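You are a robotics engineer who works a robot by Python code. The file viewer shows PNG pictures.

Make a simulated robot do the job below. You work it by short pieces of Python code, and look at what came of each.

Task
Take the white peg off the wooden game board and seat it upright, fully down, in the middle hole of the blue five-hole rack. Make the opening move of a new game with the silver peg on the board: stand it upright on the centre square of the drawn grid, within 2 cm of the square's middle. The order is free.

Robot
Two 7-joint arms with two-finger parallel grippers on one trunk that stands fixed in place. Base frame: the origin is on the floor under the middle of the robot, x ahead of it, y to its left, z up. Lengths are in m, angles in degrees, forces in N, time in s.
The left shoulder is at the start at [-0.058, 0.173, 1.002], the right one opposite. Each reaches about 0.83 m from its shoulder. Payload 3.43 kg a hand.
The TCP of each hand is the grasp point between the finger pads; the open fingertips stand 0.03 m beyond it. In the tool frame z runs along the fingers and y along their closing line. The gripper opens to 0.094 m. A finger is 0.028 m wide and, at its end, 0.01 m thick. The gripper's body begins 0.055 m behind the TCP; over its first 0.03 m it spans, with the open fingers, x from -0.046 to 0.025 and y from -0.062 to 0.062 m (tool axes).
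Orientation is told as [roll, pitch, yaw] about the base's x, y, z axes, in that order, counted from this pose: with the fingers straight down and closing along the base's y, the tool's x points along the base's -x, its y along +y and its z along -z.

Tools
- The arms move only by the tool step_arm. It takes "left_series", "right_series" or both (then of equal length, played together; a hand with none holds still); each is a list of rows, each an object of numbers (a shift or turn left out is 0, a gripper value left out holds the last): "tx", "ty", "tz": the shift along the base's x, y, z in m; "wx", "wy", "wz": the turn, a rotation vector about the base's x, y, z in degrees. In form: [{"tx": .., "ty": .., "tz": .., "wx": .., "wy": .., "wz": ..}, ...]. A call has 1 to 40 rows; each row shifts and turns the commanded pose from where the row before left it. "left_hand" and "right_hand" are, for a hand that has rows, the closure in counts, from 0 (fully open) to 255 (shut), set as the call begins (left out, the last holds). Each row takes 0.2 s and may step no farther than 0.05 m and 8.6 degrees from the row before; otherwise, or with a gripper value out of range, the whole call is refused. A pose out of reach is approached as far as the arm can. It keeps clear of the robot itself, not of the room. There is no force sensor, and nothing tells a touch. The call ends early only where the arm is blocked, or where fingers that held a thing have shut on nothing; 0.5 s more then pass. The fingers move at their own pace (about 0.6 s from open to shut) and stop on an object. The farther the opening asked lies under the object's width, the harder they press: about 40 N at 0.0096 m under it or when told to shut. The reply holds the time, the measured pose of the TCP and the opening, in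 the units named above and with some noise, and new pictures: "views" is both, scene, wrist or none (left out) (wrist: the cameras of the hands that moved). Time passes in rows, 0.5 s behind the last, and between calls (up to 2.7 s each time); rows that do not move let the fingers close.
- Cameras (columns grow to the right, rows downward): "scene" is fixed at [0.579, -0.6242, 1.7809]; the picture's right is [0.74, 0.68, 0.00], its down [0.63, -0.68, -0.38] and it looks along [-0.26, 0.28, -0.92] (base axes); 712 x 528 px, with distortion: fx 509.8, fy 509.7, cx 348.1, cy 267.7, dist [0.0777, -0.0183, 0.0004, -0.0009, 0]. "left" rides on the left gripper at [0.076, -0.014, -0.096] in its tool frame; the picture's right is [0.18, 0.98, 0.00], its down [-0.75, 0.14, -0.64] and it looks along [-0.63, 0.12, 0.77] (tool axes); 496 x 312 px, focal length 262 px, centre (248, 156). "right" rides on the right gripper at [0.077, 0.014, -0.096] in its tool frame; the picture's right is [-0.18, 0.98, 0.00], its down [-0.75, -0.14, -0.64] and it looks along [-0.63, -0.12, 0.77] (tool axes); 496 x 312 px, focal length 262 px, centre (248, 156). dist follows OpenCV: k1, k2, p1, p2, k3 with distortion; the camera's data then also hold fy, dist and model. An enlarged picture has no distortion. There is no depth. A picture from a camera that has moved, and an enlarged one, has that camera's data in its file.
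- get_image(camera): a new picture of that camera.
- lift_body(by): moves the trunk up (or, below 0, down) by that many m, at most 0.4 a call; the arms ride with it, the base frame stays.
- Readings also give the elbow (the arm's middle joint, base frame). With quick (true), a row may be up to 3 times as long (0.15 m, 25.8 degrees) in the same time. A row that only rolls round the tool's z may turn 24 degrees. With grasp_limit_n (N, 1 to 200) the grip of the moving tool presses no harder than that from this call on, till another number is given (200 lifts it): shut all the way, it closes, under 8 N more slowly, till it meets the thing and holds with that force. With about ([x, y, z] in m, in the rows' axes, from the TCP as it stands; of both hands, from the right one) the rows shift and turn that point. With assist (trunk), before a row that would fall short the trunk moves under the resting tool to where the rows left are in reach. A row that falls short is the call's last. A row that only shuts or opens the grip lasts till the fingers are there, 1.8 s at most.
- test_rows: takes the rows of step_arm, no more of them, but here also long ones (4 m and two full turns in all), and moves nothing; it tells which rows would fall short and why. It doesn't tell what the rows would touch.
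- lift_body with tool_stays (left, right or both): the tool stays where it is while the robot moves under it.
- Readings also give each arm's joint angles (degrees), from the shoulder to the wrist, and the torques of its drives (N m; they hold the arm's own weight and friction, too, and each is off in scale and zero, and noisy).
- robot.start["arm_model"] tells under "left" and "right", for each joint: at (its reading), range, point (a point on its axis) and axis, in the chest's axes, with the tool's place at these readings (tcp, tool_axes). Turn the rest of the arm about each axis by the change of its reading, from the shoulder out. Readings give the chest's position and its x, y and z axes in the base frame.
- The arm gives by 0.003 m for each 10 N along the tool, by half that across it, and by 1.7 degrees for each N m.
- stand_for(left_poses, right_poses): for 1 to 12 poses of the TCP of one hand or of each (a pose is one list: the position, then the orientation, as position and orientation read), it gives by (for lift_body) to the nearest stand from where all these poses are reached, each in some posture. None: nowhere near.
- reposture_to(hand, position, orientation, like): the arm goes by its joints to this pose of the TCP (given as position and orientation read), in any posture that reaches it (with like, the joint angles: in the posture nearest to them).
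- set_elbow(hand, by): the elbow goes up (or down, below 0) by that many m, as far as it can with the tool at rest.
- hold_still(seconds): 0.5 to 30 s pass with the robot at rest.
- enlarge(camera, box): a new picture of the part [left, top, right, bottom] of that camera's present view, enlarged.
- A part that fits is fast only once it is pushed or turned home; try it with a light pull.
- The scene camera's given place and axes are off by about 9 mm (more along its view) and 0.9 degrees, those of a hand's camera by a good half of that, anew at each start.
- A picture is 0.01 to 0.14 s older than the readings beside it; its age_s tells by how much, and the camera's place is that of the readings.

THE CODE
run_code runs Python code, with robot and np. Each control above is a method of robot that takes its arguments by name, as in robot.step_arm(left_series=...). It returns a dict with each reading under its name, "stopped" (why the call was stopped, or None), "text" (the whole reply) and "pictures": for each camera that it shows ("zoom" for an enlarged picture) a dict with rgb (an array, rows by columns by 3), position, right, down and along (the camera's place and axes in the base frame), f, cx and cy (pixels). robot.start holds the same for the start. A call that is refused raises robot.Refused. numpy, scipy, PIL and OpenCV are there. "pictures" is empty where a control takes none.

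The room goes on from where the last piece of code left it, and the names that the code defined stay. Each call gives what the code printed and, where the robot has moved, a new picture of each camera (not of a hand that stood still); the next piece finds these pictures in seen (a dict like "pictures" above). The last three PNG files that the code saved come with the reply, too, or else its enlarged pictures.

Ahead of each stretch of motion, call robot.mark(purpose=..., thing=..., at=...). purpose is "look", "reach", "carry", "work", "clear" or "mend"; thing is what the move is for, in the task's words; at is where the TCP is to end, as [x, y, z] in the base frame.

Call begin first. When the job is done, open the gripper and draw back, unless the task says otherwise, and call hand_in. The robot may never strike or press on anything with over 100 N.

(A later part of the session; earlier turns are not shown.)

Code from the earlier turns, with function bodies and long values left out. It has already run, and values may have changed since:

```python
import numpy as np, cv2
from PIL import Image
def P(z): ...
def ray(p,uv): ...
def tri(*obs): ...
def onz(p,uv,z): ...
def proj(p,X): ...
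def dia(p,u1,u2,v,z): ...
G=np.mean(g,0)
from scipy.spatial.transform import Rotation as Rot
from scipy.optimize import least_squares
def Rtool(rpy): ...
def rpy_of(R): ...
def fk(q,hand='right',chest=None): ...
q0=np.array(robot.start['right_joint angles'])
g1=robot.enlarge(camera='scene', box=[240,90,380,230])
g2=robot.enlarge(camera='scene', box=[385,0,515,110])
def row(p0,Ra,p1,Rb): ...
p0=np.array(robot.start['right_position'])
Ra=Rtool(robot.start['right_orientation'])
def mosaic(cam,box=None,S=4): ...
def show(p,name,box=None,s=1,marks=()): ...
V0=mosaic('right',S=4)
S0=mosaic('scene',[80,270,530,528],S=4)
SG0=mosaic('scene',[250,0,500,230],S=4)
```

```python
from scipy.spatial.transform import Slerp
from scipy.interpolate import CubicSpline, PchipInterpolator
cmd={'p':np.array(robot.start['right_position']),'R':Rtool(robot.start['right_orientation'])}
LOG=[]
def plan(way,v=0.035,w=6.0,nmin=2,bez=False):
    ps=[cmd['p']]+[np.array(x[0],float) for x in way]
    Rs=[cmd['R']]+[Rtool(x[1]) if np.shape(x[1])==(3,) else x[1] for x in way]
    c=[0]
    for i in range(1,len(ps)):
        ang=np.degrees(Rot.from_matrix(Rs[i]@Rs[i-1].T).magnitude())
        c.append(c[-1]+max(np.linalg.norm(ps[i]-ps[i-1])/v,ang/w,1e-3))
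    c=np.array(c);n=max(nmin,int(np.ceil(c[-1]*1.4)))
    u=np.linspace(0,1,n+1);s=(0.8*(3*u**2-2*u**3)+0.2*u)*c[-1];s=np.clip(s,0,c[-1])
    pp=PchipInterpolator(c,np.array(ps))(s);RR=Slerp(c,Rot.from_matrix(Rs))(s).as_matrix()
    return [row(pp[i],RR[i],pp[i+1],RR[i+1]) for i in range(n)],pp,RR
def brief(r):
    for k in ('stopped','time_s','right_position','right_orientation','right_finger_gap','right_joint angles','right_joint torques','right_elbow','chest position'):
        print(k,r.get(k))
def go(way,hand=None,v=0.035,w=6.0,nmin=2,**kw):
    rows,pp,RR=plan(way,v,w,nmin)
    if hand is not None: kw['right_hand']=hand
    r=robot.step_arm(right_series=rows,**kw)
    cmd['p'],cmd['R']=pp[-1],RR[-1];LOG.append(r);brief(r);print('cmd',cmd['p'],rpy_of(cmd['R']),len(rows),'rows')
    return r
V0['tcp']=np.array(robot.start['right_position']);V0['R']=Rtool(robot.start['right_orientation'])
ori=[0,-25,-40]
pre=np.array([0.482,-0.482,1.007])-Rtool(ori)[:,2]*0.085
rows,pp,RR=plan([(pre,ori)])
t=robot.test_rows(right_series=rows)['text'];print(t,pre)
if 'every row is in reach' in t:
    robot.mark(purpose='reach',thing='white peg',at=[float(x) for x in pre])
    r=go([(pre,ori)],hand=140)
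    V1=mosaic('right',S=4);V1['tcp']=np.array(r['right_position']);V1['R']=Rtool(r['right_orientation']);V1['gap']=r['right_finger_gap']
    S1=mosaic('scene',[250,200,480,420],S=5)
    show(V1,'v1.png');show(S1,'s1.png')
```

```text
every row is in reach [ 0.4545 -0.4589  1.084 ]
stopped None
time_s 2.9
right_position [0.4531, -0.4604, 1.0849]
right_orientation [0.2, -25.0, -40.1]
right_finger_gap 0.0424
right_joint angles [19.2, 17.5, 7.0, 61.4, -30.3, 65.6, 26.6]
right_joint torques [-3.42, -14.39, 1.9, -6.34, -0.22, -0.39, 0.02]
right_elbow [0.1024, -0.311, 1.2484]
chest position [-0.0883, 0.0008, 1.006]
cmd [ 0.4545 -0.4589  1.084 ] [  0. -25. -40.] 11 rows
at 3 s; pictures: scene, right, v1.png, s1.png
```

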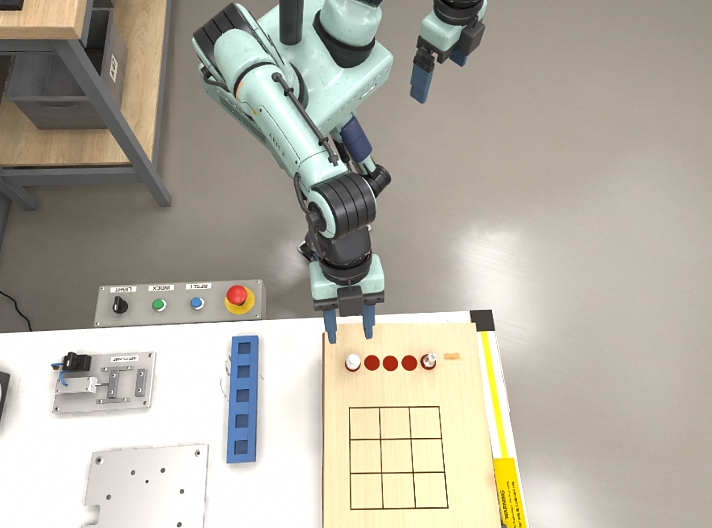

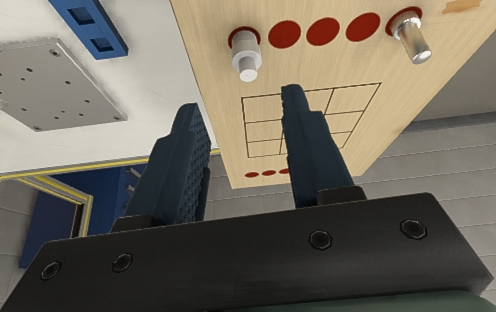

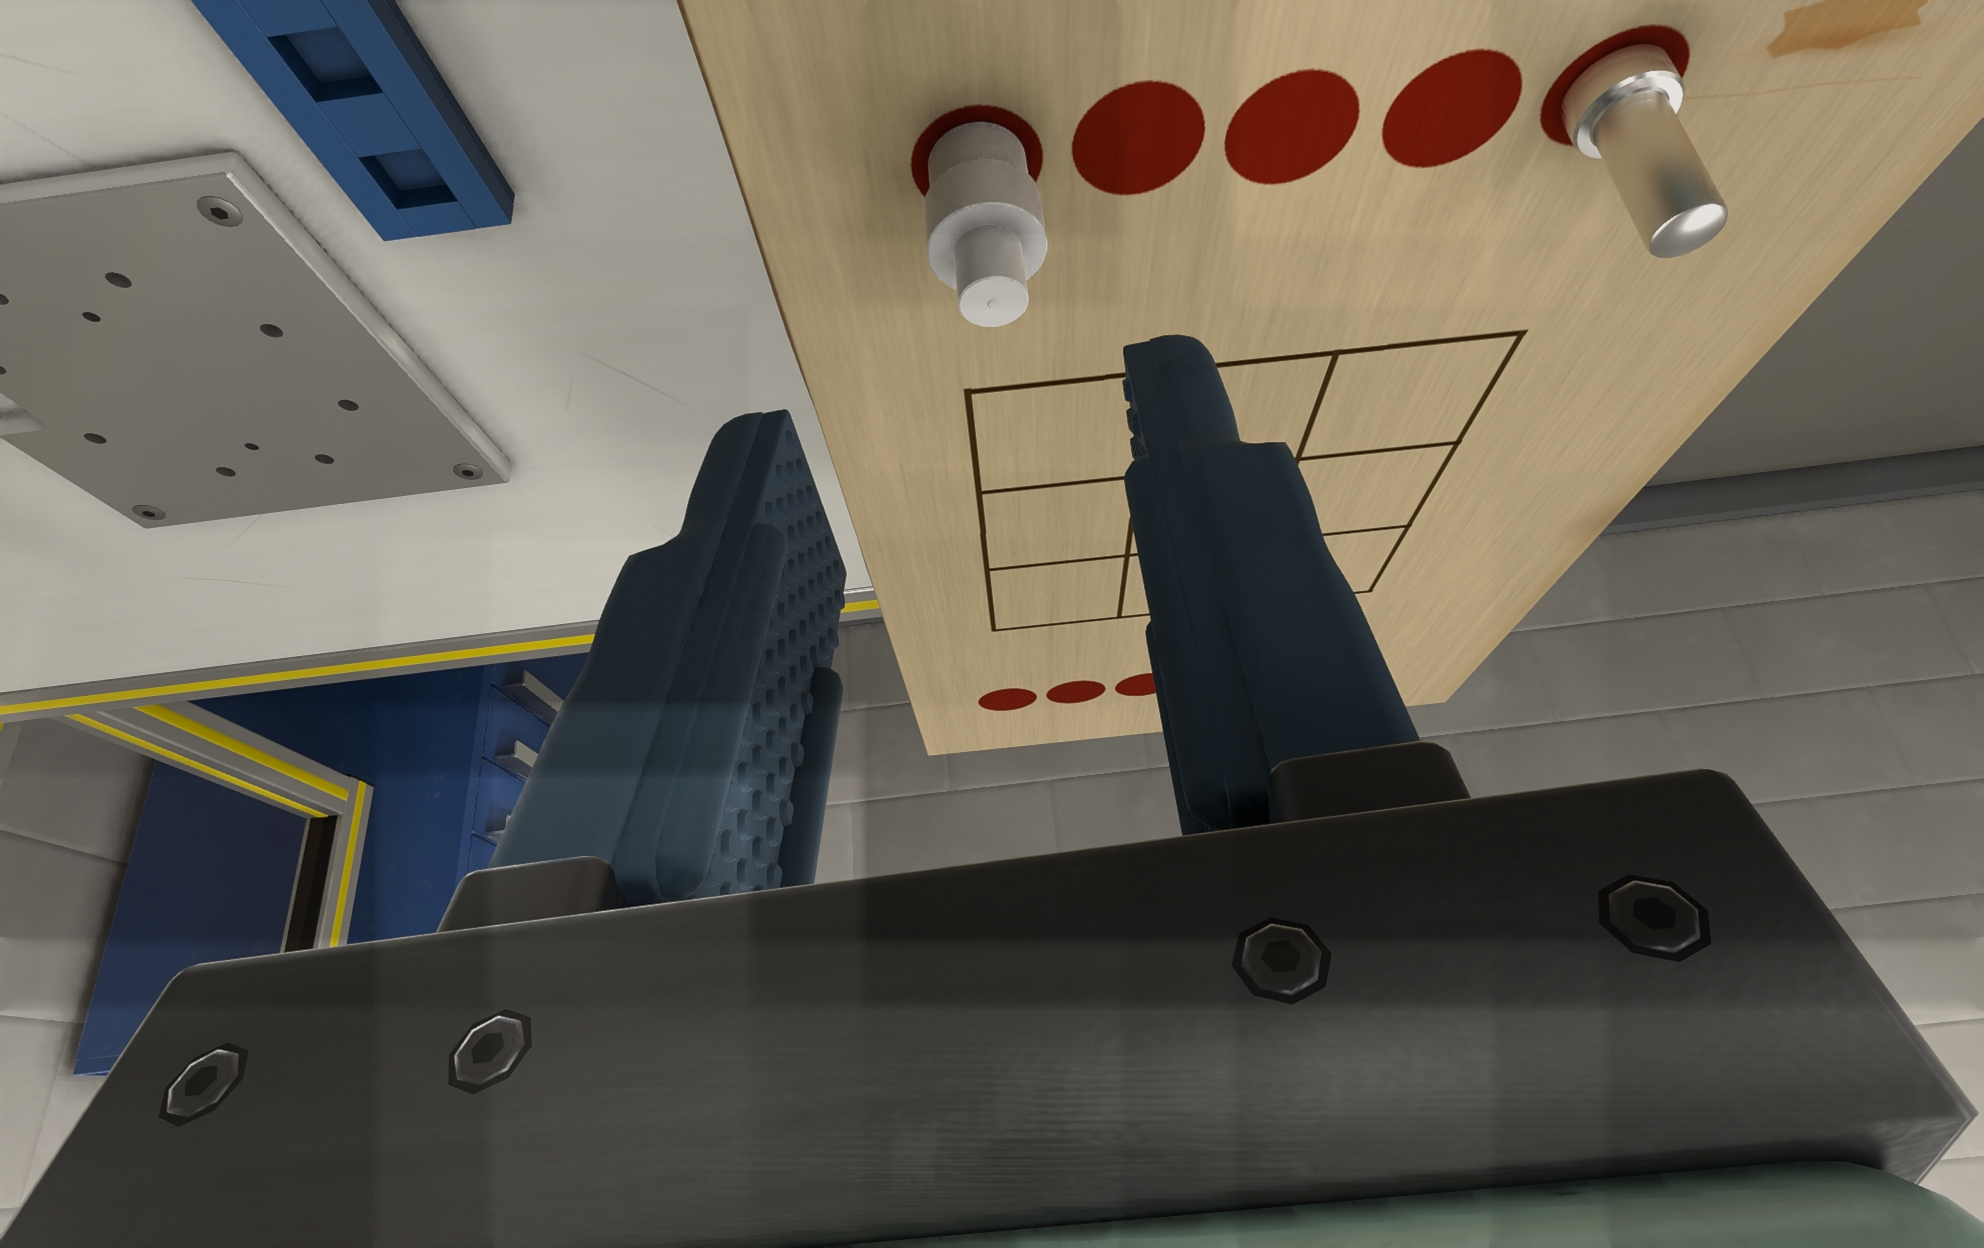

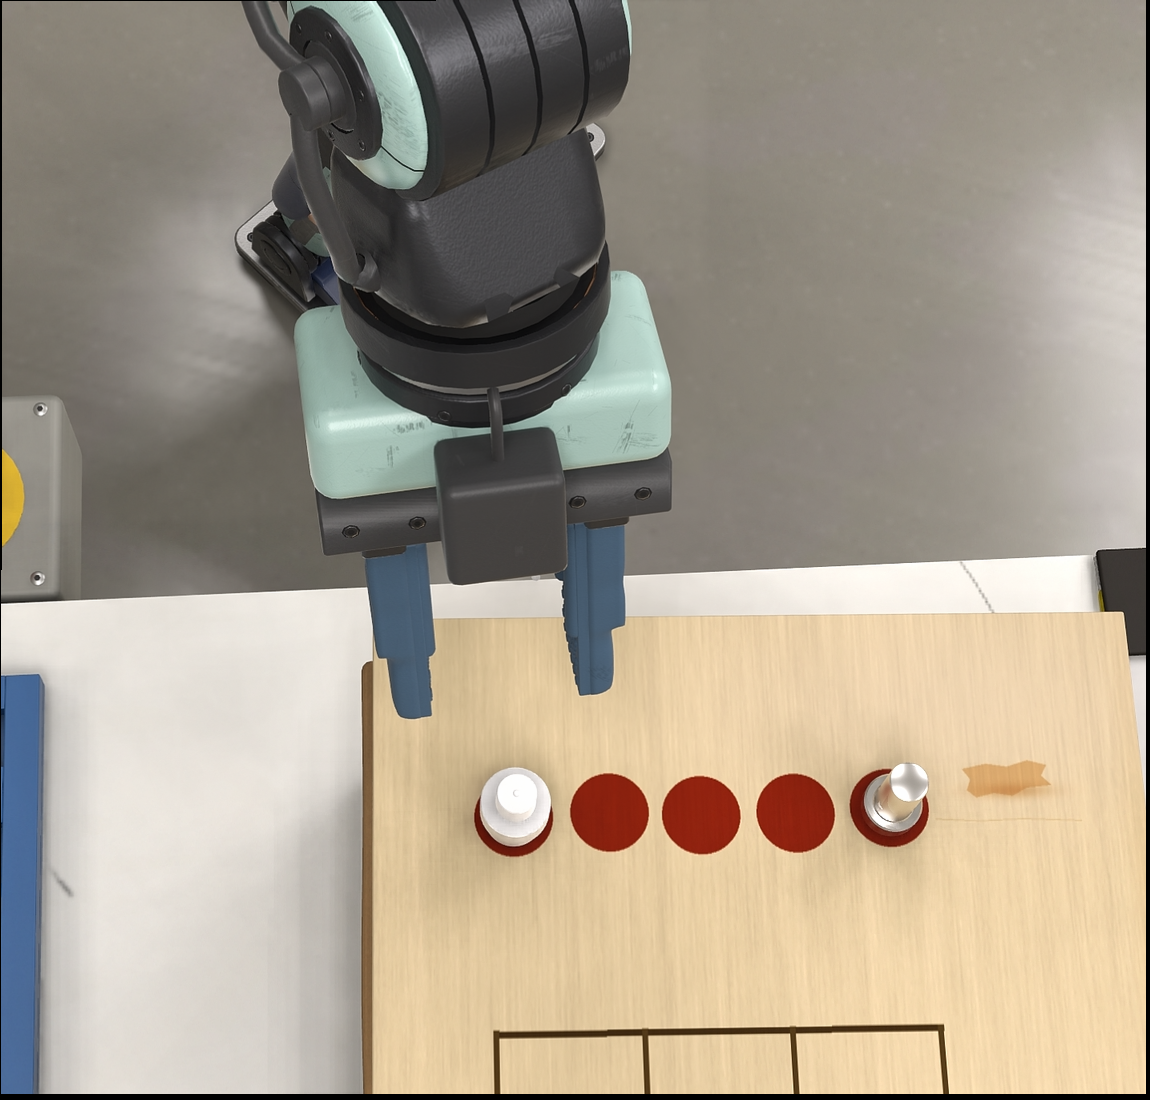

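```python
def Rc(p):
    M=np.c_[p['right'],p['down'],p['along']];U,_,Vt=np.linalg.svd(M);return U@Vt
for V,q in ((V0,q0),(V1,LOG[-1]['right_joint angles'])):
    pf,Rf,_=fk(q)
    print(V['position'],V['R'].T@(V['position']-V['tcp']),Rf.T@(V['position']-pf),pf,Rot.from_matrix(V['R'].T@Rc(V)).as_rotvec(degrees=True))
for i in range(4):
    r=robot.get_image(camera='right');print({k:v for k,v in r.items() if k!='pictures'},r['pictures']['right']['position'],r['pictures']['right']['along'])
```

```text
[ 0.188  -0.3215  1.2281] [ 0.0777  0.0155 -0.097 ] [ 0.0771  0.0153 -0.0969] [ 0.265  -0.3367  1.1311] [-28.9987 -34.8669  95.9958]
[ 0.3779 -0.3779  1.1392] [ 0.0773  0.015  -0.0959] [ 0.0767  0.014  -0.0958] [ 0.4532 -0.4591  1.0845] [-28.8945 -34.8486  95.8165]
{'stopped': None, 'text': 'taken', 'taken': ''} [ 0.3779 -0.3779  1.1392] [ 0.6116 -0.6645 -0.4293]
{'stopped': None, 'text': 'taken', 'taken': ''} [ 0.3779 -0.3779  1.1392] [ 0.6116 -0.6645 -0.4293]
{'stopped': None, 'text': 'taken', 'taken': ''} [ 0.3779 -0.3779  1.1392] [ 0.6116 -0.6645 -0.4293]
{'stopped': None, 'text': 'taken', 'taken': ''} [ 0.3779 -0.3779  1.1392] [ 0.6116 -0.6645 -0.4293]
at 3 s; pictures: none, as the robot has not moved
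```

```python
HE_R=Rot.from_matrix([V0['R'].T@Rc(V0),V1['R'].T@Rc(V1)]).mean().as_matrix();HE_t=np.array([0.077,0.014,-0.096])
print(HE_R.T)
ST={}  # stations
def station(i,r,V):
    pf,Rf,_=fk(r['right_joint angles'],chest=(np.array(r['chest position']),np.array(r['chest axes']).T))
    Rv=Rc(V)@HE_R.T
    ps=[np.array(r['right_position']),pf,V['position']-Rv@HE_t]
    Rm=Rot.from_matrix([Rtool(r['right_orientation']),Rf,Rv]).mean().as_matrix()
    ST[i]=dict(p=np.mean(ps,0),R=Rm,gap=r['right_finger_gap']);print(i,np.array(ps),rpy_of(Rm))
station(0,robot.start,V0);station(1,LOG[-1],V1)
V0['st']=0;V1['st']=1;S0['st']=0;SG0['st']=0;S1['st']=1
OBS=[]
def add(V,**d):
    for k,uv in d.items(): OBS.append((V,k,np.array(uv,float)))
add(S0,b_g00=(1077.5,548),b_g01=(1196.5,546),b_g02=(1315,544),b_g03=(1434,542),b_g10=(1080.5,673),b_g13=(1443.5,666.5),b_g20=(1081.5,804),b_g21=(1206,802),b_g23=(1454,797),b_g30=(1083,941.5),b_g31=(1211,938.5),b_g33=(1465.5,934),
 b_g11=(1201,671),b_g12=(1322,668.5),b_g22=(1330,799.5),
 r_NL=(610,264),r_NR=(712,260),r_FL=(592.5,761),r_FR=(705,756),r_5a=(625.5,674),r_5b=(676,672),r_5c=(675,725),r_5d=(624,727),r_4a=(628,573),r_4b=(678,571),r_4c=(677,622),r_4d=(626.5,624),
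 r_3a=(631,475),r_3b=(680,473),r_3c=(679,522),r_3d=(629.5,524),r_1a=(637,289),r_1b=(684,287),r_1c=(683,333),r_1d=(635.5,335),
 p_1=(347,785),p_2=(422,866),p_3=(287,826),p_4=(414,993),w_ps=(484,720),w_pan=(710,182),b_NL=(978.5,216),b_s2=(1167.5,370),b_s3=(1241,372),b_s4=(1316,370.5),w_wt=(1092.5,354.5),w_st=(1407,346))
add(V0,b_s2=(799.5,869),r_NL=(350,147),r_NR=(487,222),r_FL=(239,566),r_FR=(347,609),r_5a=(284,527),r_5b=(334,549),r_5c=(324,580),r_5d=(275,558),r_4a=(304,457),r_4b=(357,480),r_4c=(346,515),r_4d=(294,491),
 r_3a=(327,381),r_3b=(382,406),r_3c=(369,445),r_3d=(315,419),r_1a=(378,199),r_1b=(440,232),r_1c=(423,279),r_1d=(364,248),w_ps=(131,483),p_1=(60,548),p_2=(52,616),w_ps2=(93,707),w_pan=(528,98),b_NL=(694,681))
add(V1,b_g00=(968.5,392),b_g02=(1337,353),b_g03=(1523,333),b_g10=(981,492.5),b_g13=(1458,442.5),b_g20=(988.5,569.5),b_g21=(1127.5,555.5),b_g23=(1409,526),b_g30=(994,630),b_g31=(1119,617),b_g33=(1370,591),
 r_FL=(385,241),r_FR=(511,223),r_5a=(359,156),r_5b=(421,149),r_5c=(455,201),r_5d=(397,209),r_4a=(267,37),r_4b=(339,27),r_4c=(382,93),r_4d=(316,102),w_ps=(220,212),p_1=(118,280),p_2=(271,330),p_3=(91,317),p_4=(348,405),w_ps2=(468,471),w_wt=(993.5,302.5),w_st=(1688,231.5))
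def redcentre(V,uv,z):
    im=V['rgb'].astype(float);m=((im[...,1]/(im[...,0]+1))<0.66).astype(np.uint8)
    n,lab=cv2.connectedComponents(m);k=lab[int(uv[1]),int(uv[0])]
    c=max(cv2.findContours((lab==k).astype(np.uint8),cv2.RETR_EXTERNAL,cv2.CHAIN_APPROX_NONE)[0],key=len)[:,0]+0.5
    X=np.array([onz(V,u,z)[:2] for u in c]);e=cv2.fitEllipse((X*1000).astype(np.float32))
    return proj(V,[e[0][0]/1000,e[0][1]/1000,z]),e[1]
for k,uv in (('b_s2',(1138,138)),('b_s3',(1292,126)),('b_s4',(1452,108))):
    c,e=redcentre(V1,uv,0.976);print(k,c,e);add(V1,**{k:c})
# tool features: t_s{side}{idx}, t_f{xside}{yside}
add(V0,t_sp0=(203,1084),t_sp1=(488,1049),t_sp2=(1281,958),t_sp3=(1654,914),t_fpm=(603,444),t_fpp=(1333,306),t_fmm=(680,598),t_fmp=(1332,497))
add(V1,t_fpm=(787,410),t_fpp=(1124,346),t_fmm=(846,573))
add(S1,t_sm0=(350.5,531),t_sm1=(417.5,523),t_sm2=(577.5,502),t_sm3=(643,493.5),t_fmm=(431,715),t_fmp=(580,695))
add(SG0,t_sm0=(208,712),t_sm1=(243,680),t_sm3=(362,574),l_sm0=(779,240),l_sm1=(809,212))
LP=np.array(robot.start['left_position']);LR=Rtool(robot.start['left_orientation'])
SC_R=Rc(S0);SC_t=S0['position'].copy()
def toolpt(k,g,gap):
    sx=1 if k[3]=='p' else -1
    if k[2]=='s': return np.array([sx*g[0],[-g[2],-g[1],g[1],g[2]][int(k[4])],g[3]])
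    return np.array([sx*g[4],(gap/2+g[5])*(1 if k[4]=='p' else -1),g[6]])
def BA(verbose=True):
    names=sorted({k for V,k,uv in OBS if k[0] not in 'tl'});sts=sorted(ST)
    zi={'b':0.976,'r':0.82,'p':0.81}
    X0=[]
    for n in names:
        ob=[(V,uv) for V,k,uv in OBS if k==n]
        X0.append(tri(*ob)[0] if n[0]=='w' else onz(*ob[-1],zi[n[0]]))
    g0=np.array([0.025,0.02,0.037,-0.062,0.014,0.0,0.03]);gs=np.array([0.004,0.01,0.01,0.01,0.001,0.001,0.0007])
    x0=np.r_[np.zeros(12),g0,[0.976,0.82,0.81],np.zeros(6*len(sts)),np.ravel(X0)]
    def unpack(x):
        sc=(SC_t+x[:3],Rot.from_rotvec(x[3:6]).as_matrix()@SC_R);he=(HE_t+x[6:9],Rot.from_rotvec(x[9:12]).as_matrix()@HE_R)
        d=x[22:22+6*len(sts)].reshape(-1,6)
        st={s:(ST[s]['p']+d[i,:3],Rot.from_rotvec(d[i,3:]).as_matrix()@ST[s]['R']) for i,s in enumerate(sts)}
        return sc,he,x[12:19],dict(zip('brp',x[19:22])),st,dict(zip(names,x[22+6*len(sts):].reshape(-1,3))),d
    def res(x):
        sc,he,g,zz,st,X,d=unpack(x);out=[]
        for V,k,uv in OBS:
            p,R=st[V['st']]
            o,M=sc if V['cam']=='scene' else (p+R@he[0],R@he[1])
            W=p+R@toolpt(k,g,ST[V['st']]['gap']) if k[0]=='t' else LP+LR@toolpt(k,g,0.094) if k[0]=='l' else X[k]
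            c=M.T@(W-o);sig=3 if k[:3]=='t_f' else 3 if k[0]=='l' else 1
            out.append((np.array([V['cx'],V['cy']])+V['f']*c[:2]/c[2]-uv)/sig)
        out=[np.ravel(out),x[:3]/0.009,x[3:6]/np.radians(0.9),x[6:9]/0.004,x[9:12]/np.radians(0.5),(g-g0)/gs,np.ravel(d[:,:3])/0.0004,np.ravel(d[:,3:])/np.radians(0.08),[(X[n][2]-zz[n[0]])/0.0001 for n in names if n[0] in zz]]
        return np.concatenate(out)
    s=least_squares(res,x0,x_scale=0.001,loss='soft_l1',f_scale=2)
    sc,he,g,zz,st,X,d=unpack(s.x);sd=np.sqrt(np.diag(np.linalg.pinv(s.jac.T@s.jac)))
    rr=s.fun[:2*len(OBS)].reshape(-1,2)
    if verbose:
        print('rms',np.sqrt((rr**2).mean()),'scene',s.x[:3],np.degrees(s.x[3:6]),'he',s.x[6:9],np.degrees(s.x[9:12]),'sd',sd[6:9]);print('g',g,zz,sd[19:22]);print(d[:,:3]*1000)
        for (V,k,uv),e in zip(OBS,rr):
            if np.linalg.norm(e)>2: print('  big',V['cam'],V['st'],k,e)
    return dict(sc=sc,he=he,g=g,z=zz,st=st,X=X,sd=dict(zip(names,sd[22+6*len(sts):].reshape(-1,3))))
F=BA()
for k in ('w_wt','w_st','b_g11','b_g22','r_3a','r_3b','r_3c','r_3d','w_pan'): print(k,F['X'][k],F['sd'][k])
def cal(V):
    W=dict(V)
    if V['cam']=='scene': o,M=F['sc']
    else:
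        p,R=F['st'][V['st']];o,M=p+R@F['he'][0],R@F['he'][1]
    W.update(position=o,right=M[:,0],down=M[:,1],along=M[:,2]);return W
show(V1,'a.png',[880,80,1100,340],4);show(V1,'b.png',[1520,10,1760,270],4);show(V1,'c.png',[240,0,540,260],3)
```

```text
[[-0.1817  0.9833  0.0007]
 [-0.7543 -0.1389 -0.6416]
 [-0.6308 -0.1172  0.767 ]]
0 [[ 0.2657 -0.3371  1.1311]
 [ 0.265  -0.3367  1.1311]
 [ 0.265  -0.3356  1.1321]] [ 0.0295  0.0051 -0.0728]
1 [[ 0.4531 -0.4604  1.0849]
 [ 0.4532 -0.4591  1.0845]
 [ 0.4535 -0.4594  1.0846]] [  0.1322 -24.9482 -40.0305]
b_s2 [1138.1371  141.084 ] (24.49116325378418, 24.835111618041992)
b_s3 [1291.2623  130.0532] (24.357004165649414, 24.751863479614258)
b_s4 [1450.8508  111.7903] (24.248693466186523, 24.90479278564453)
rms 8.520933269721047 scene [ 0.0054 -0.005   0.019 ] [ 0.8786 -0.7669 -0.8579] he [-0.0039  0.0023  0.0012] [-0.4958  0.3568  0.8569] sd [0.0003 0.0001 0.0008]
g [ 0.0245  0.0217  0.0395 -0.0647  0.0137  0.001   0.0296] {'b': np.float64(0.9689505473043181), 'r': np.float64(0.8130638073243733), 'p': np.float64(0.8103084221780541)} [0.001  0.0016 0.0017]
[[-0.1876 -0.5235  0.375 ]
 [ 0.0112  0.5015 -0.3391]]
  big scene 0 p_1 [ 2.6406 -0.5261]
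  big right 0 r_4d [-0.6231  1.9116]
  big right 0 p_1 [-81.2394 -86.4903]
  big right 0 p_2 [  7.3554 -66.1902]
  big right 1 p_1 [2.553  0.6533]
w_wt [ 0.4847 -0.4816  1.0047] [0.0006 0.0006 0.001 ]
w_st [ 0.5747 -0.3962  1.0066] [0.0008 0.0006 0.001 ]
b_g11 [ 0.5936 -0.5395  0.969 ] [0.0009 0.0009 0.001 ]
b_g22 [ 0.6602 -0.542   0.969 ] [0.001  0.0009 0.001 ]
r_3a [ 0.3365 -0.6362  0.8131] [0.0007 0.0012 0.0016]
r_3b [ 0.3524 -0.6201  0.8131] [0.0007 0.0012 0.0016]
r_3c [ 0.3686 -0.6364  0.8131] [0.0007 0.0012 0.0016]
r_3d [ 0.3521 -0.6523  0.8131] [0.0007 0.0013 0.0016]
w_pan [ 0.2541 -0.5076  0.796 ] [0.0007 0.0009 0.0021]
at 3 s; pictures: a.png, b.png, c.png
```

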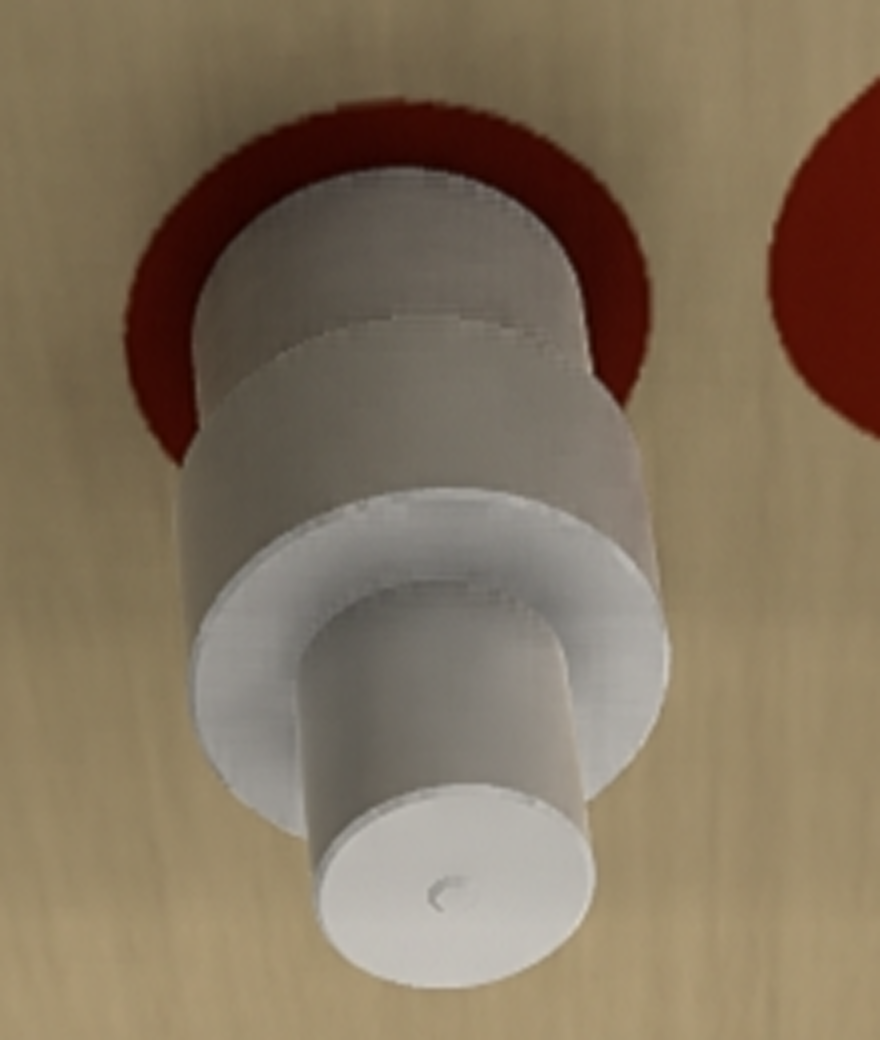

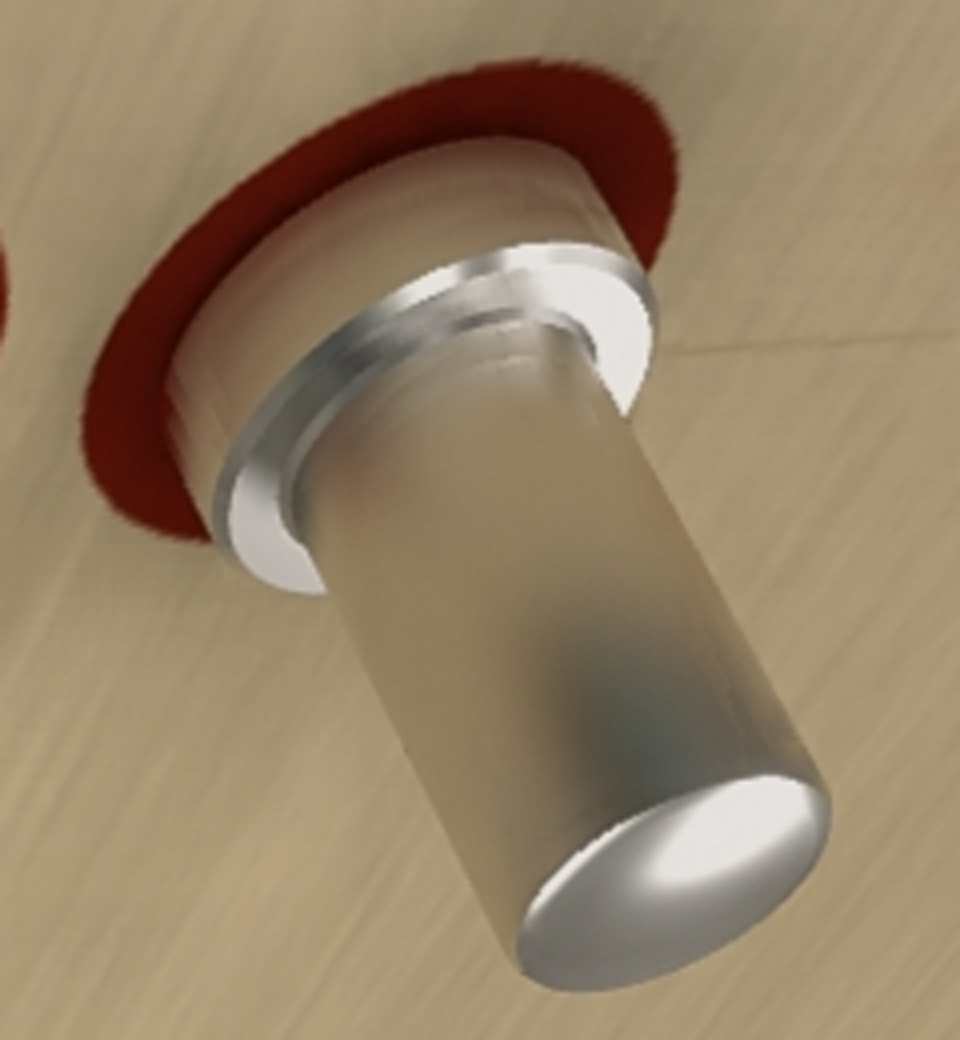

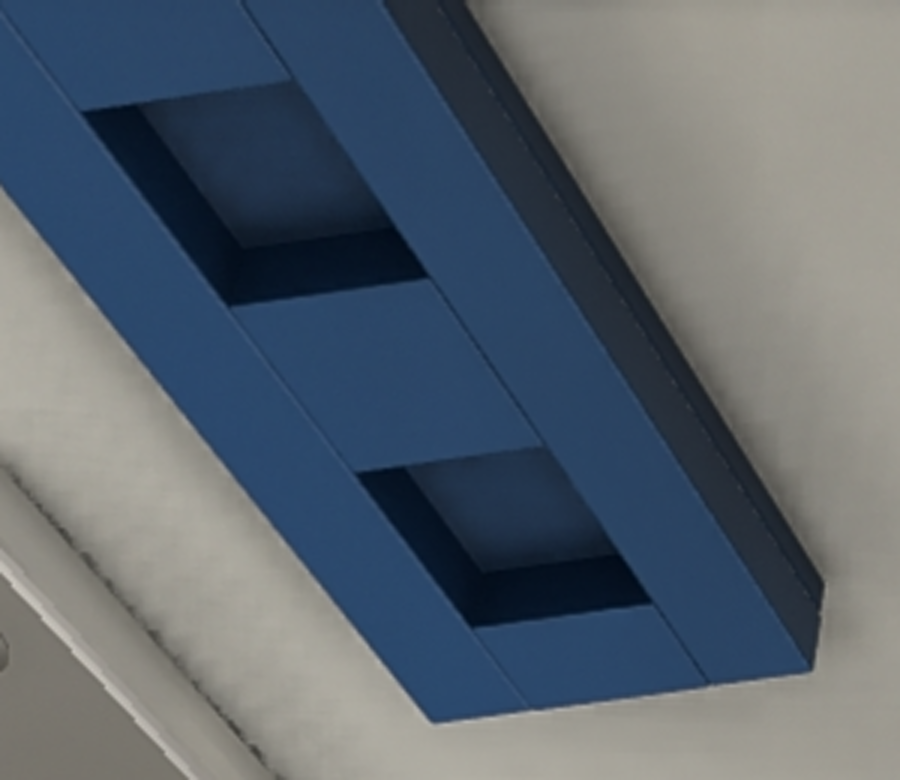

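```python
OBS[:]=[o for o in OBS if not (o[0] is V0 and o[1] in ('p_1','p_2'))]
add(V0,p_2=(60,548),p_4=(52,616))
F=BA()
for k in ('w_wt','w_st','b_g11','b_g22','r_3a','r_3b','r_3c','r_3d','w_pan'): print(k,F['X'][k],F['sd'][k])
C1=cal(V1);zb=F['z']['b'];wt=F['X']['w_wt'];st_=F['X']['w_st']
def ring(C,pts,c,z0):
    s=least_squares(lambda x:[np.linalg.norm(onz(C,u,x[0])[:2]-c[:2])-x[1] for u in pts],[z0,0.01],x_scale=0.001)
    return s.x[0]-zb,2*s.x[1],np.abs(s.fun).max()
fa=lambda L:[(880+u/4,80+v/4) for u,v in L];fb=lambda L:[(1520+u/4,10+v/4) for u,v in L]
print('white bottom',ring(C1,fa([(193,330),(250,228),(400,168),(520,200),(583,300)]),wt,zb))
print('collar bottom',ring(C1,fa([(200,432),(280,353),(420,315),(520,333),(595,380)]),wt,zb))
print('collar top',ring(C1,fa([(192,690),(260,560),(450,488),(600,535),(670,660),(590,800),(300,836)]),wt,zb))
print('knob bottom',ring(C1,fa([(298,670),(345,605),(440,578),(530,600),(567,660)]),wt,zb))
print('knob top',ring(C1,fa([(316,895),(460,784),(596,875),(450,989)]),wt,zb))
print('silver bottom',ring(C1,fb([(166,385),(280,225),(490,136),(575,160)]),st_,zb))
print('silver flange top',ring(C1,fb([(213,520),(340,325),(550,242),(657,310)]),st_,zb))
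print('silver top',ring(C1,fb([(518,945),(630,825),(785,775),(830,820),(580,992),(730,935)]),st_,zb))
def depth(C,X,uv):
    s=least_squares(lambda d:proj(C,X-[0,0,d[0]])-uv,[0.01],x_scale=0.001);return s.x,s.fun
print('hole depth',depth(C1,F['X']['r_4d'],(240+243/3,249/3)),depth(C1,F['X']['r_5d'],(240+483/3,572/3)),'rack h',depth(C1,F['X']['r_FR'],(240+825/3,583/3)))
print('estop',tri((cal(S0),(628,98)),(cal(V0),(425,-12))), onz(cal(S0),(641,121),0.796))
```

```text
rms 0.43845832862249107 scene [ 0.0054 -0.0051  0.0188] [ 0.8817 -0.7578 -0.877 ] he [-0.0039  0.0023  0.0012] [-0.4856  0.3584  0.8627] sd [0.0003 0.0001 0.0008]
g [ 0.0245  0.0217  0.0395 -0.0647  0.0137  0.001   0.0296] {'b': np.float64(0.9690458857939152), 'r': np.float64(0.8133085153080687), 'p': np.float64(0.8096775164874906)} [0.001  0.0016 0.0017]
[[-0.2126 -0.5149  0.3063]
 [ 0.0103  0.4844 -0.2665]]
w_wt [ 0.4847 -0.4816  1.0048] [0.0006 0.0006 0.001 ]
w_st [ 0.5747 -0.3963  1.0067] [0.0008 0.0006 0.001 ]
b_g11 [ 0.5935 -0.5395  0.969 ] [0.0009 0.0008 0.001 ]
b_g22 [ 0.6601 -0.5421  0.969 ] [0.001  0.0009 0.001 ]
r_3a [ 0.3365 -0.6362  0.8133] [0.0007 0.0012 0.0016]
r_3b [ 0.3524 -0.6201  0.8133] [0.0007 0.0011 0.0016]
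r_3c [ 0.3685 -0.6363  0.8133] [0.0007 0.0012 0.0016]
r_3d [ 0.3521 -0.6523  0.8133] [0.0007 0.0012 0.0016]
w_pan [ 0.2541 -0.5076  0.7964] [0.0007 0.0009 0.002 ]
white bottom (np.float64(0.0004928710990008689), np.float64(0.01924566053070102), np.float64(0.0002069939500605189))
collar bottom (np.float64(0.011973119134842225), np.float64(0.022099964867182374), np.float64(4.734691551872873e-05))
collar top (np.float64(0.023166209830949525), np.float64(0.0223039057612201), np.float64(0.00020379276134512188))
knob bottom (np.float64(0.003126700467782073), np.float64(0.03306065949641434), np.float64(0.004213132575004757))
knob top (np.float64(0.03575465163625868), np.float64(0.012797598405663534), np.float64(0.00019578873763499097))
silver bottom (np.float64(0.00025318369044546873), np.float64(0.01895666799109541), np.float64(1.3948163315203113e-05))
silver flange top (np.float64(0.007601131522599114), np.float64(0.018964596497939093), np.float64(2.910036788732369e-05))
silver top (np.float64(0.03771383654102556), np.float64(0.012001958902915841), np.float64(0.00030569759997043505))
hole depth (array([0.0091]), array([-0.033 , -0.0093])) (array([0.0091]), array([-0.0825, -0.018 ])) rack h (array([0.0155]), array([0.9122, 0.138 ]))
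estop (array([ 0.2094, -0.5079,  0.8391]), [0.0030345881749882166, 0.0030345881749882404]) [ 0.204  -0.5084  0.796 ]
at 3 s; pictures: none, as the robot has not moved
```

```python
off=cmd['p']-F['st'][1][0];print(off,rpy_of(F['st'][1][1]))
Rg=Rtool(ori)
gp=np.r_[wt[:2],zb+0.015]-Rg@np.array([0.004,0,0.0297])
robot.mark(purpose='reach',thing='white peg',at=[float(x) for x in gp])
r=go([(gp+off,ori)],v=0.016)
V2=mosaic('right',S=4);V2['st']=2;station(2,r,V2)
S2=mosaic('scene',[270,240,480,420],S=5);S2['st']=2
show(V2,'v2.png');show(S2,'s2.png')
```

```text
[ 0.0012  0.0003 -0.0004] [  0.0922 -24.9186 -40.0064]
stopped None
time_s 4.7
right_position [0.4796, -0.4763, 1.0128]
right_orientation [0.2, -25.0, -40.1]
right_finger_gap 0.0424
right_joint angles [21.4, 24.4, 5.5, 62.3, -30.2, 56.9, 27.1]
right_joint torques [-3.64, -15.83, 1.78, -6.13, -0.22, -0.53, 0.1]
right_elbow [0.13, -0.323, 1.2203]
chest position [-0.0883, 0.0008, 1.006]
cmd [ 0.479  -0.4756  1.0123] [  0. -25. -40.] 7 rows
2 [[ 0.4796 -0.4763  1.0128]
 [ 0.479  -0.4754  1.013 ]
 [ 0.4789 -0.476   1.0132]] [  0.2048 -24.9619 -40.044 ]
at 5 s; pictures: scene, right, v2.png, s2.png
```

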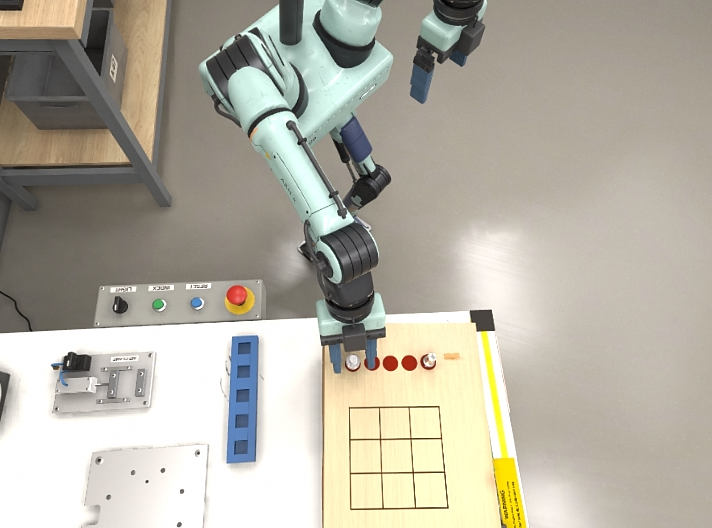

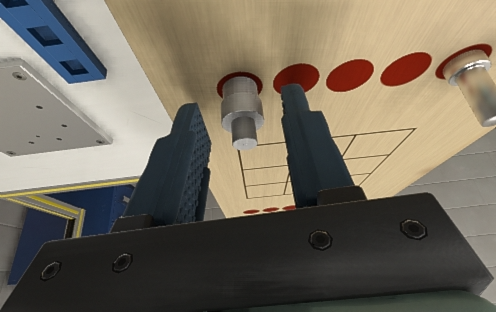

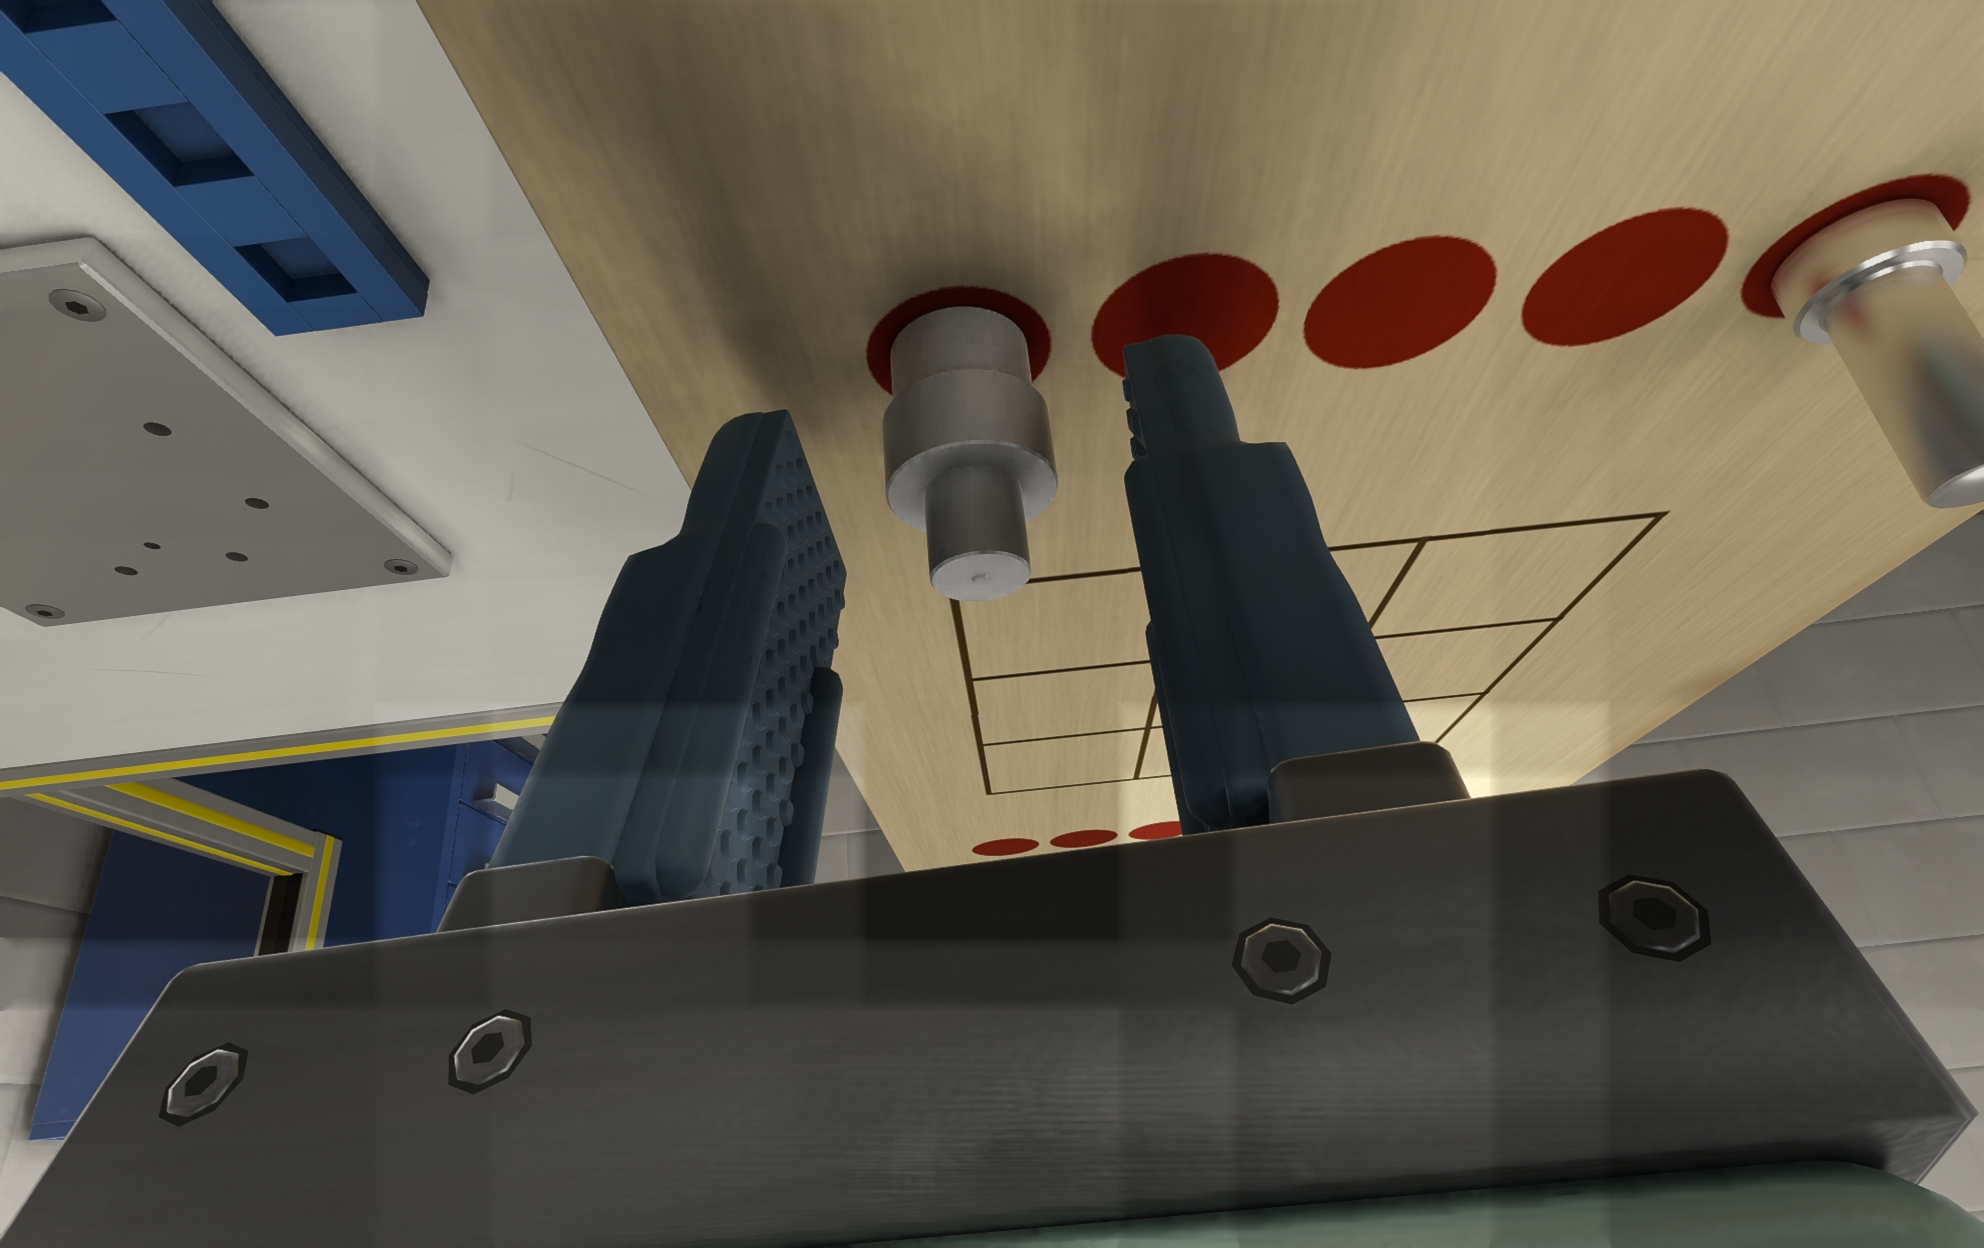

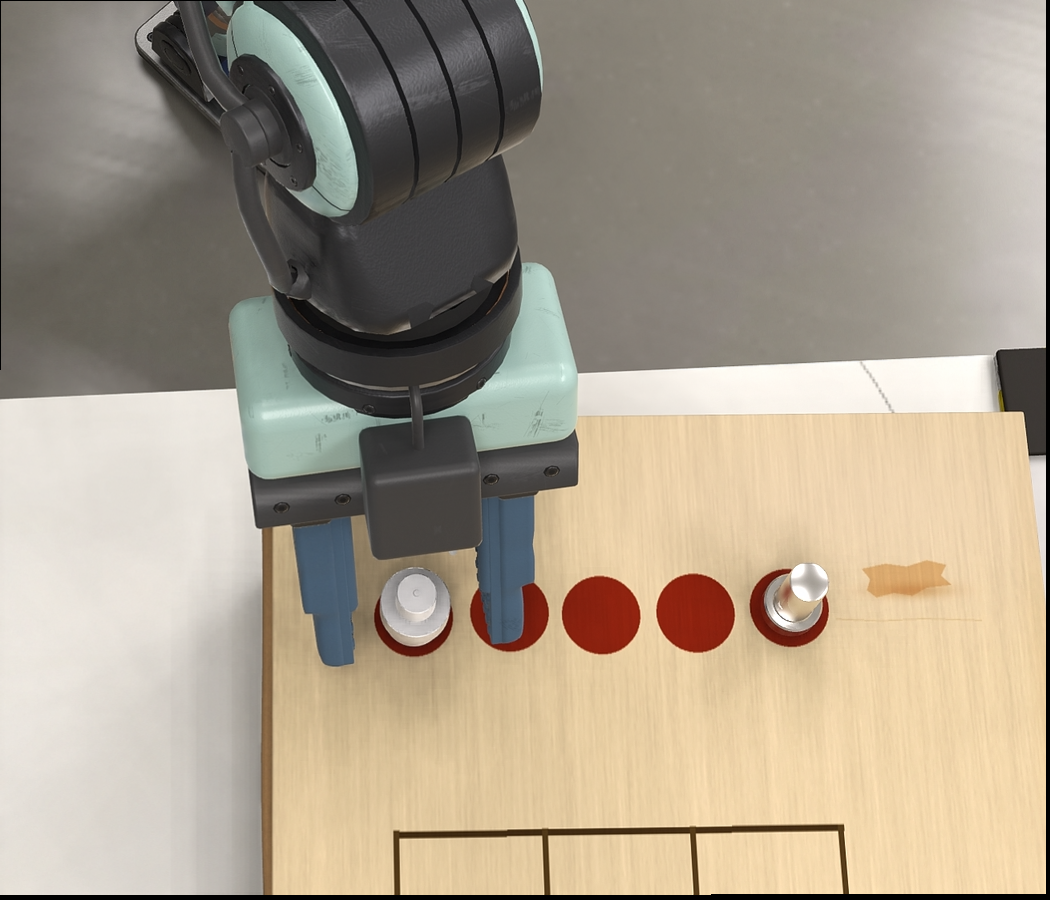

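```python
add(V2,w_wt=(980.5,576),b_g02=(1424,540),b_g03=(1663,515),b_g10=(972,680),b_g13=(1558,619),b_g20=(982,745),b_g30=(988.5,794),b_g31=(1136.5,778.5),b_g23=(1486,692.5),
 r_FL=(276,336),r_FR=(424,316),r_5a=(234,247),r_5b=(307,237),r_5c=(356,293),r_5d=(287,302),r_4a=(104,114),r_4b=(190,101),r_4c=(255,176),r_4d=(175,187),w_ps=(77,306),w_ps2=(401,567),p_2=(157,429),p_4=(257,503))
for k,uv in (('b_s3',(1400,300)),('b_s4',(1625,276))):
    c,e=redcentre(V2,uv,0.969);add(V2,**{k:c})
add(S2,t_sm0=(281,507.5),t_sm1=(343,499),t_sm2=(491,479),t_sm3=(551.5,471),t_fmm=(353.5,663),t_fmp=(491,643.5))
F=BA();zb=F['z']['b'];wt=F['X']['w_wt']
p,R=F['st'][2]
print('wt',wt)
for h in (0,0.012,0.015,0.023,0.0357): print(h,R.T@(np.r_[wt[:2],zb+h]-p))
print('low corner above board',(p+R@np.array([F['g'][4],0,F['g'][6]]))[2]-zb)
```

```text
rms 0.43294809521266947 scene [ 0.0052 -0.0047  0.0192] [ 0.8828 -0.805  -0.8281] he [-0.004   0.0023  0.0012] [-0.4897  0.3547  0.8366] sd [0.0002 0.0001 0.0008]
g [ 0.0244  0.0217  0.0394 -0.0647  0.0137  0.001   0.0295] {'b': np.float64(0.9694311768773972), 'r': np.float64(0.8134006719653574), 'p': np.float64(0.8096736667013306)} [0.0008 0.0012 0.0013]
[[-0.042  -0.4837  0.3998]
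 [ 0.301   0.7074 -0.0994]
 [-0.483  -0.1631 -0.2738]]
wt [ 0.4851 -0.4814  1.005 ]
0 [ 0.0107 -0.      0.0428]
0.012 [0.0056 0.     0.0319]
0.015 [0.0044 0.     0.0292]
0.023 [0.001  0.     0.0219]
0.0357 [-0.0044  0.0001  0.0104]
low corner above board 0.010800480809124768
at 5 s; pictures: none, as the robot has not moved
```

```python
r=robot.step_arm(right_series=[{}],right_hand=255,grasp_limit_n=20);LOG.append(r);brief(r)
V3=mosaic('right',[180,60,304,170],S=4);V3['st']=3;station(3,r,V3)
S3=mosaic('scene',[290,310,420,400],S=6);S3['st']=3
show(V3,'v3.png',s=2);show(S3,'s3.png')
```

```text
stopped None
time_s 5.9
right_position [0.4795, -0.4764, 1.0125]
right_orientation [0.1, -25.0, -40.1]
right_finger_gap 0.0215
right_joint angles [21.5, 24.4, 5.5, 62.3, -30.2, 56.9, 27.1]
right_joint torques [-3.8, -16.21, 1.93, -6.2, -0.2, -0.48, 0.05]
right_elbow [0.13, -0.323, 1.2203]
chest position [-0.0883, 0.0008, 1.006]
3 [[ 0.4795 -0.4764  1.0125]
 [ 0.4786 -0.4763  1.0128]
 [ 0.4788 -0.4761  1.0129]] [  0.1586 -24.952  -40.072 ]
at 6 s; pictures: scene, right, v3.png, s3.png
```

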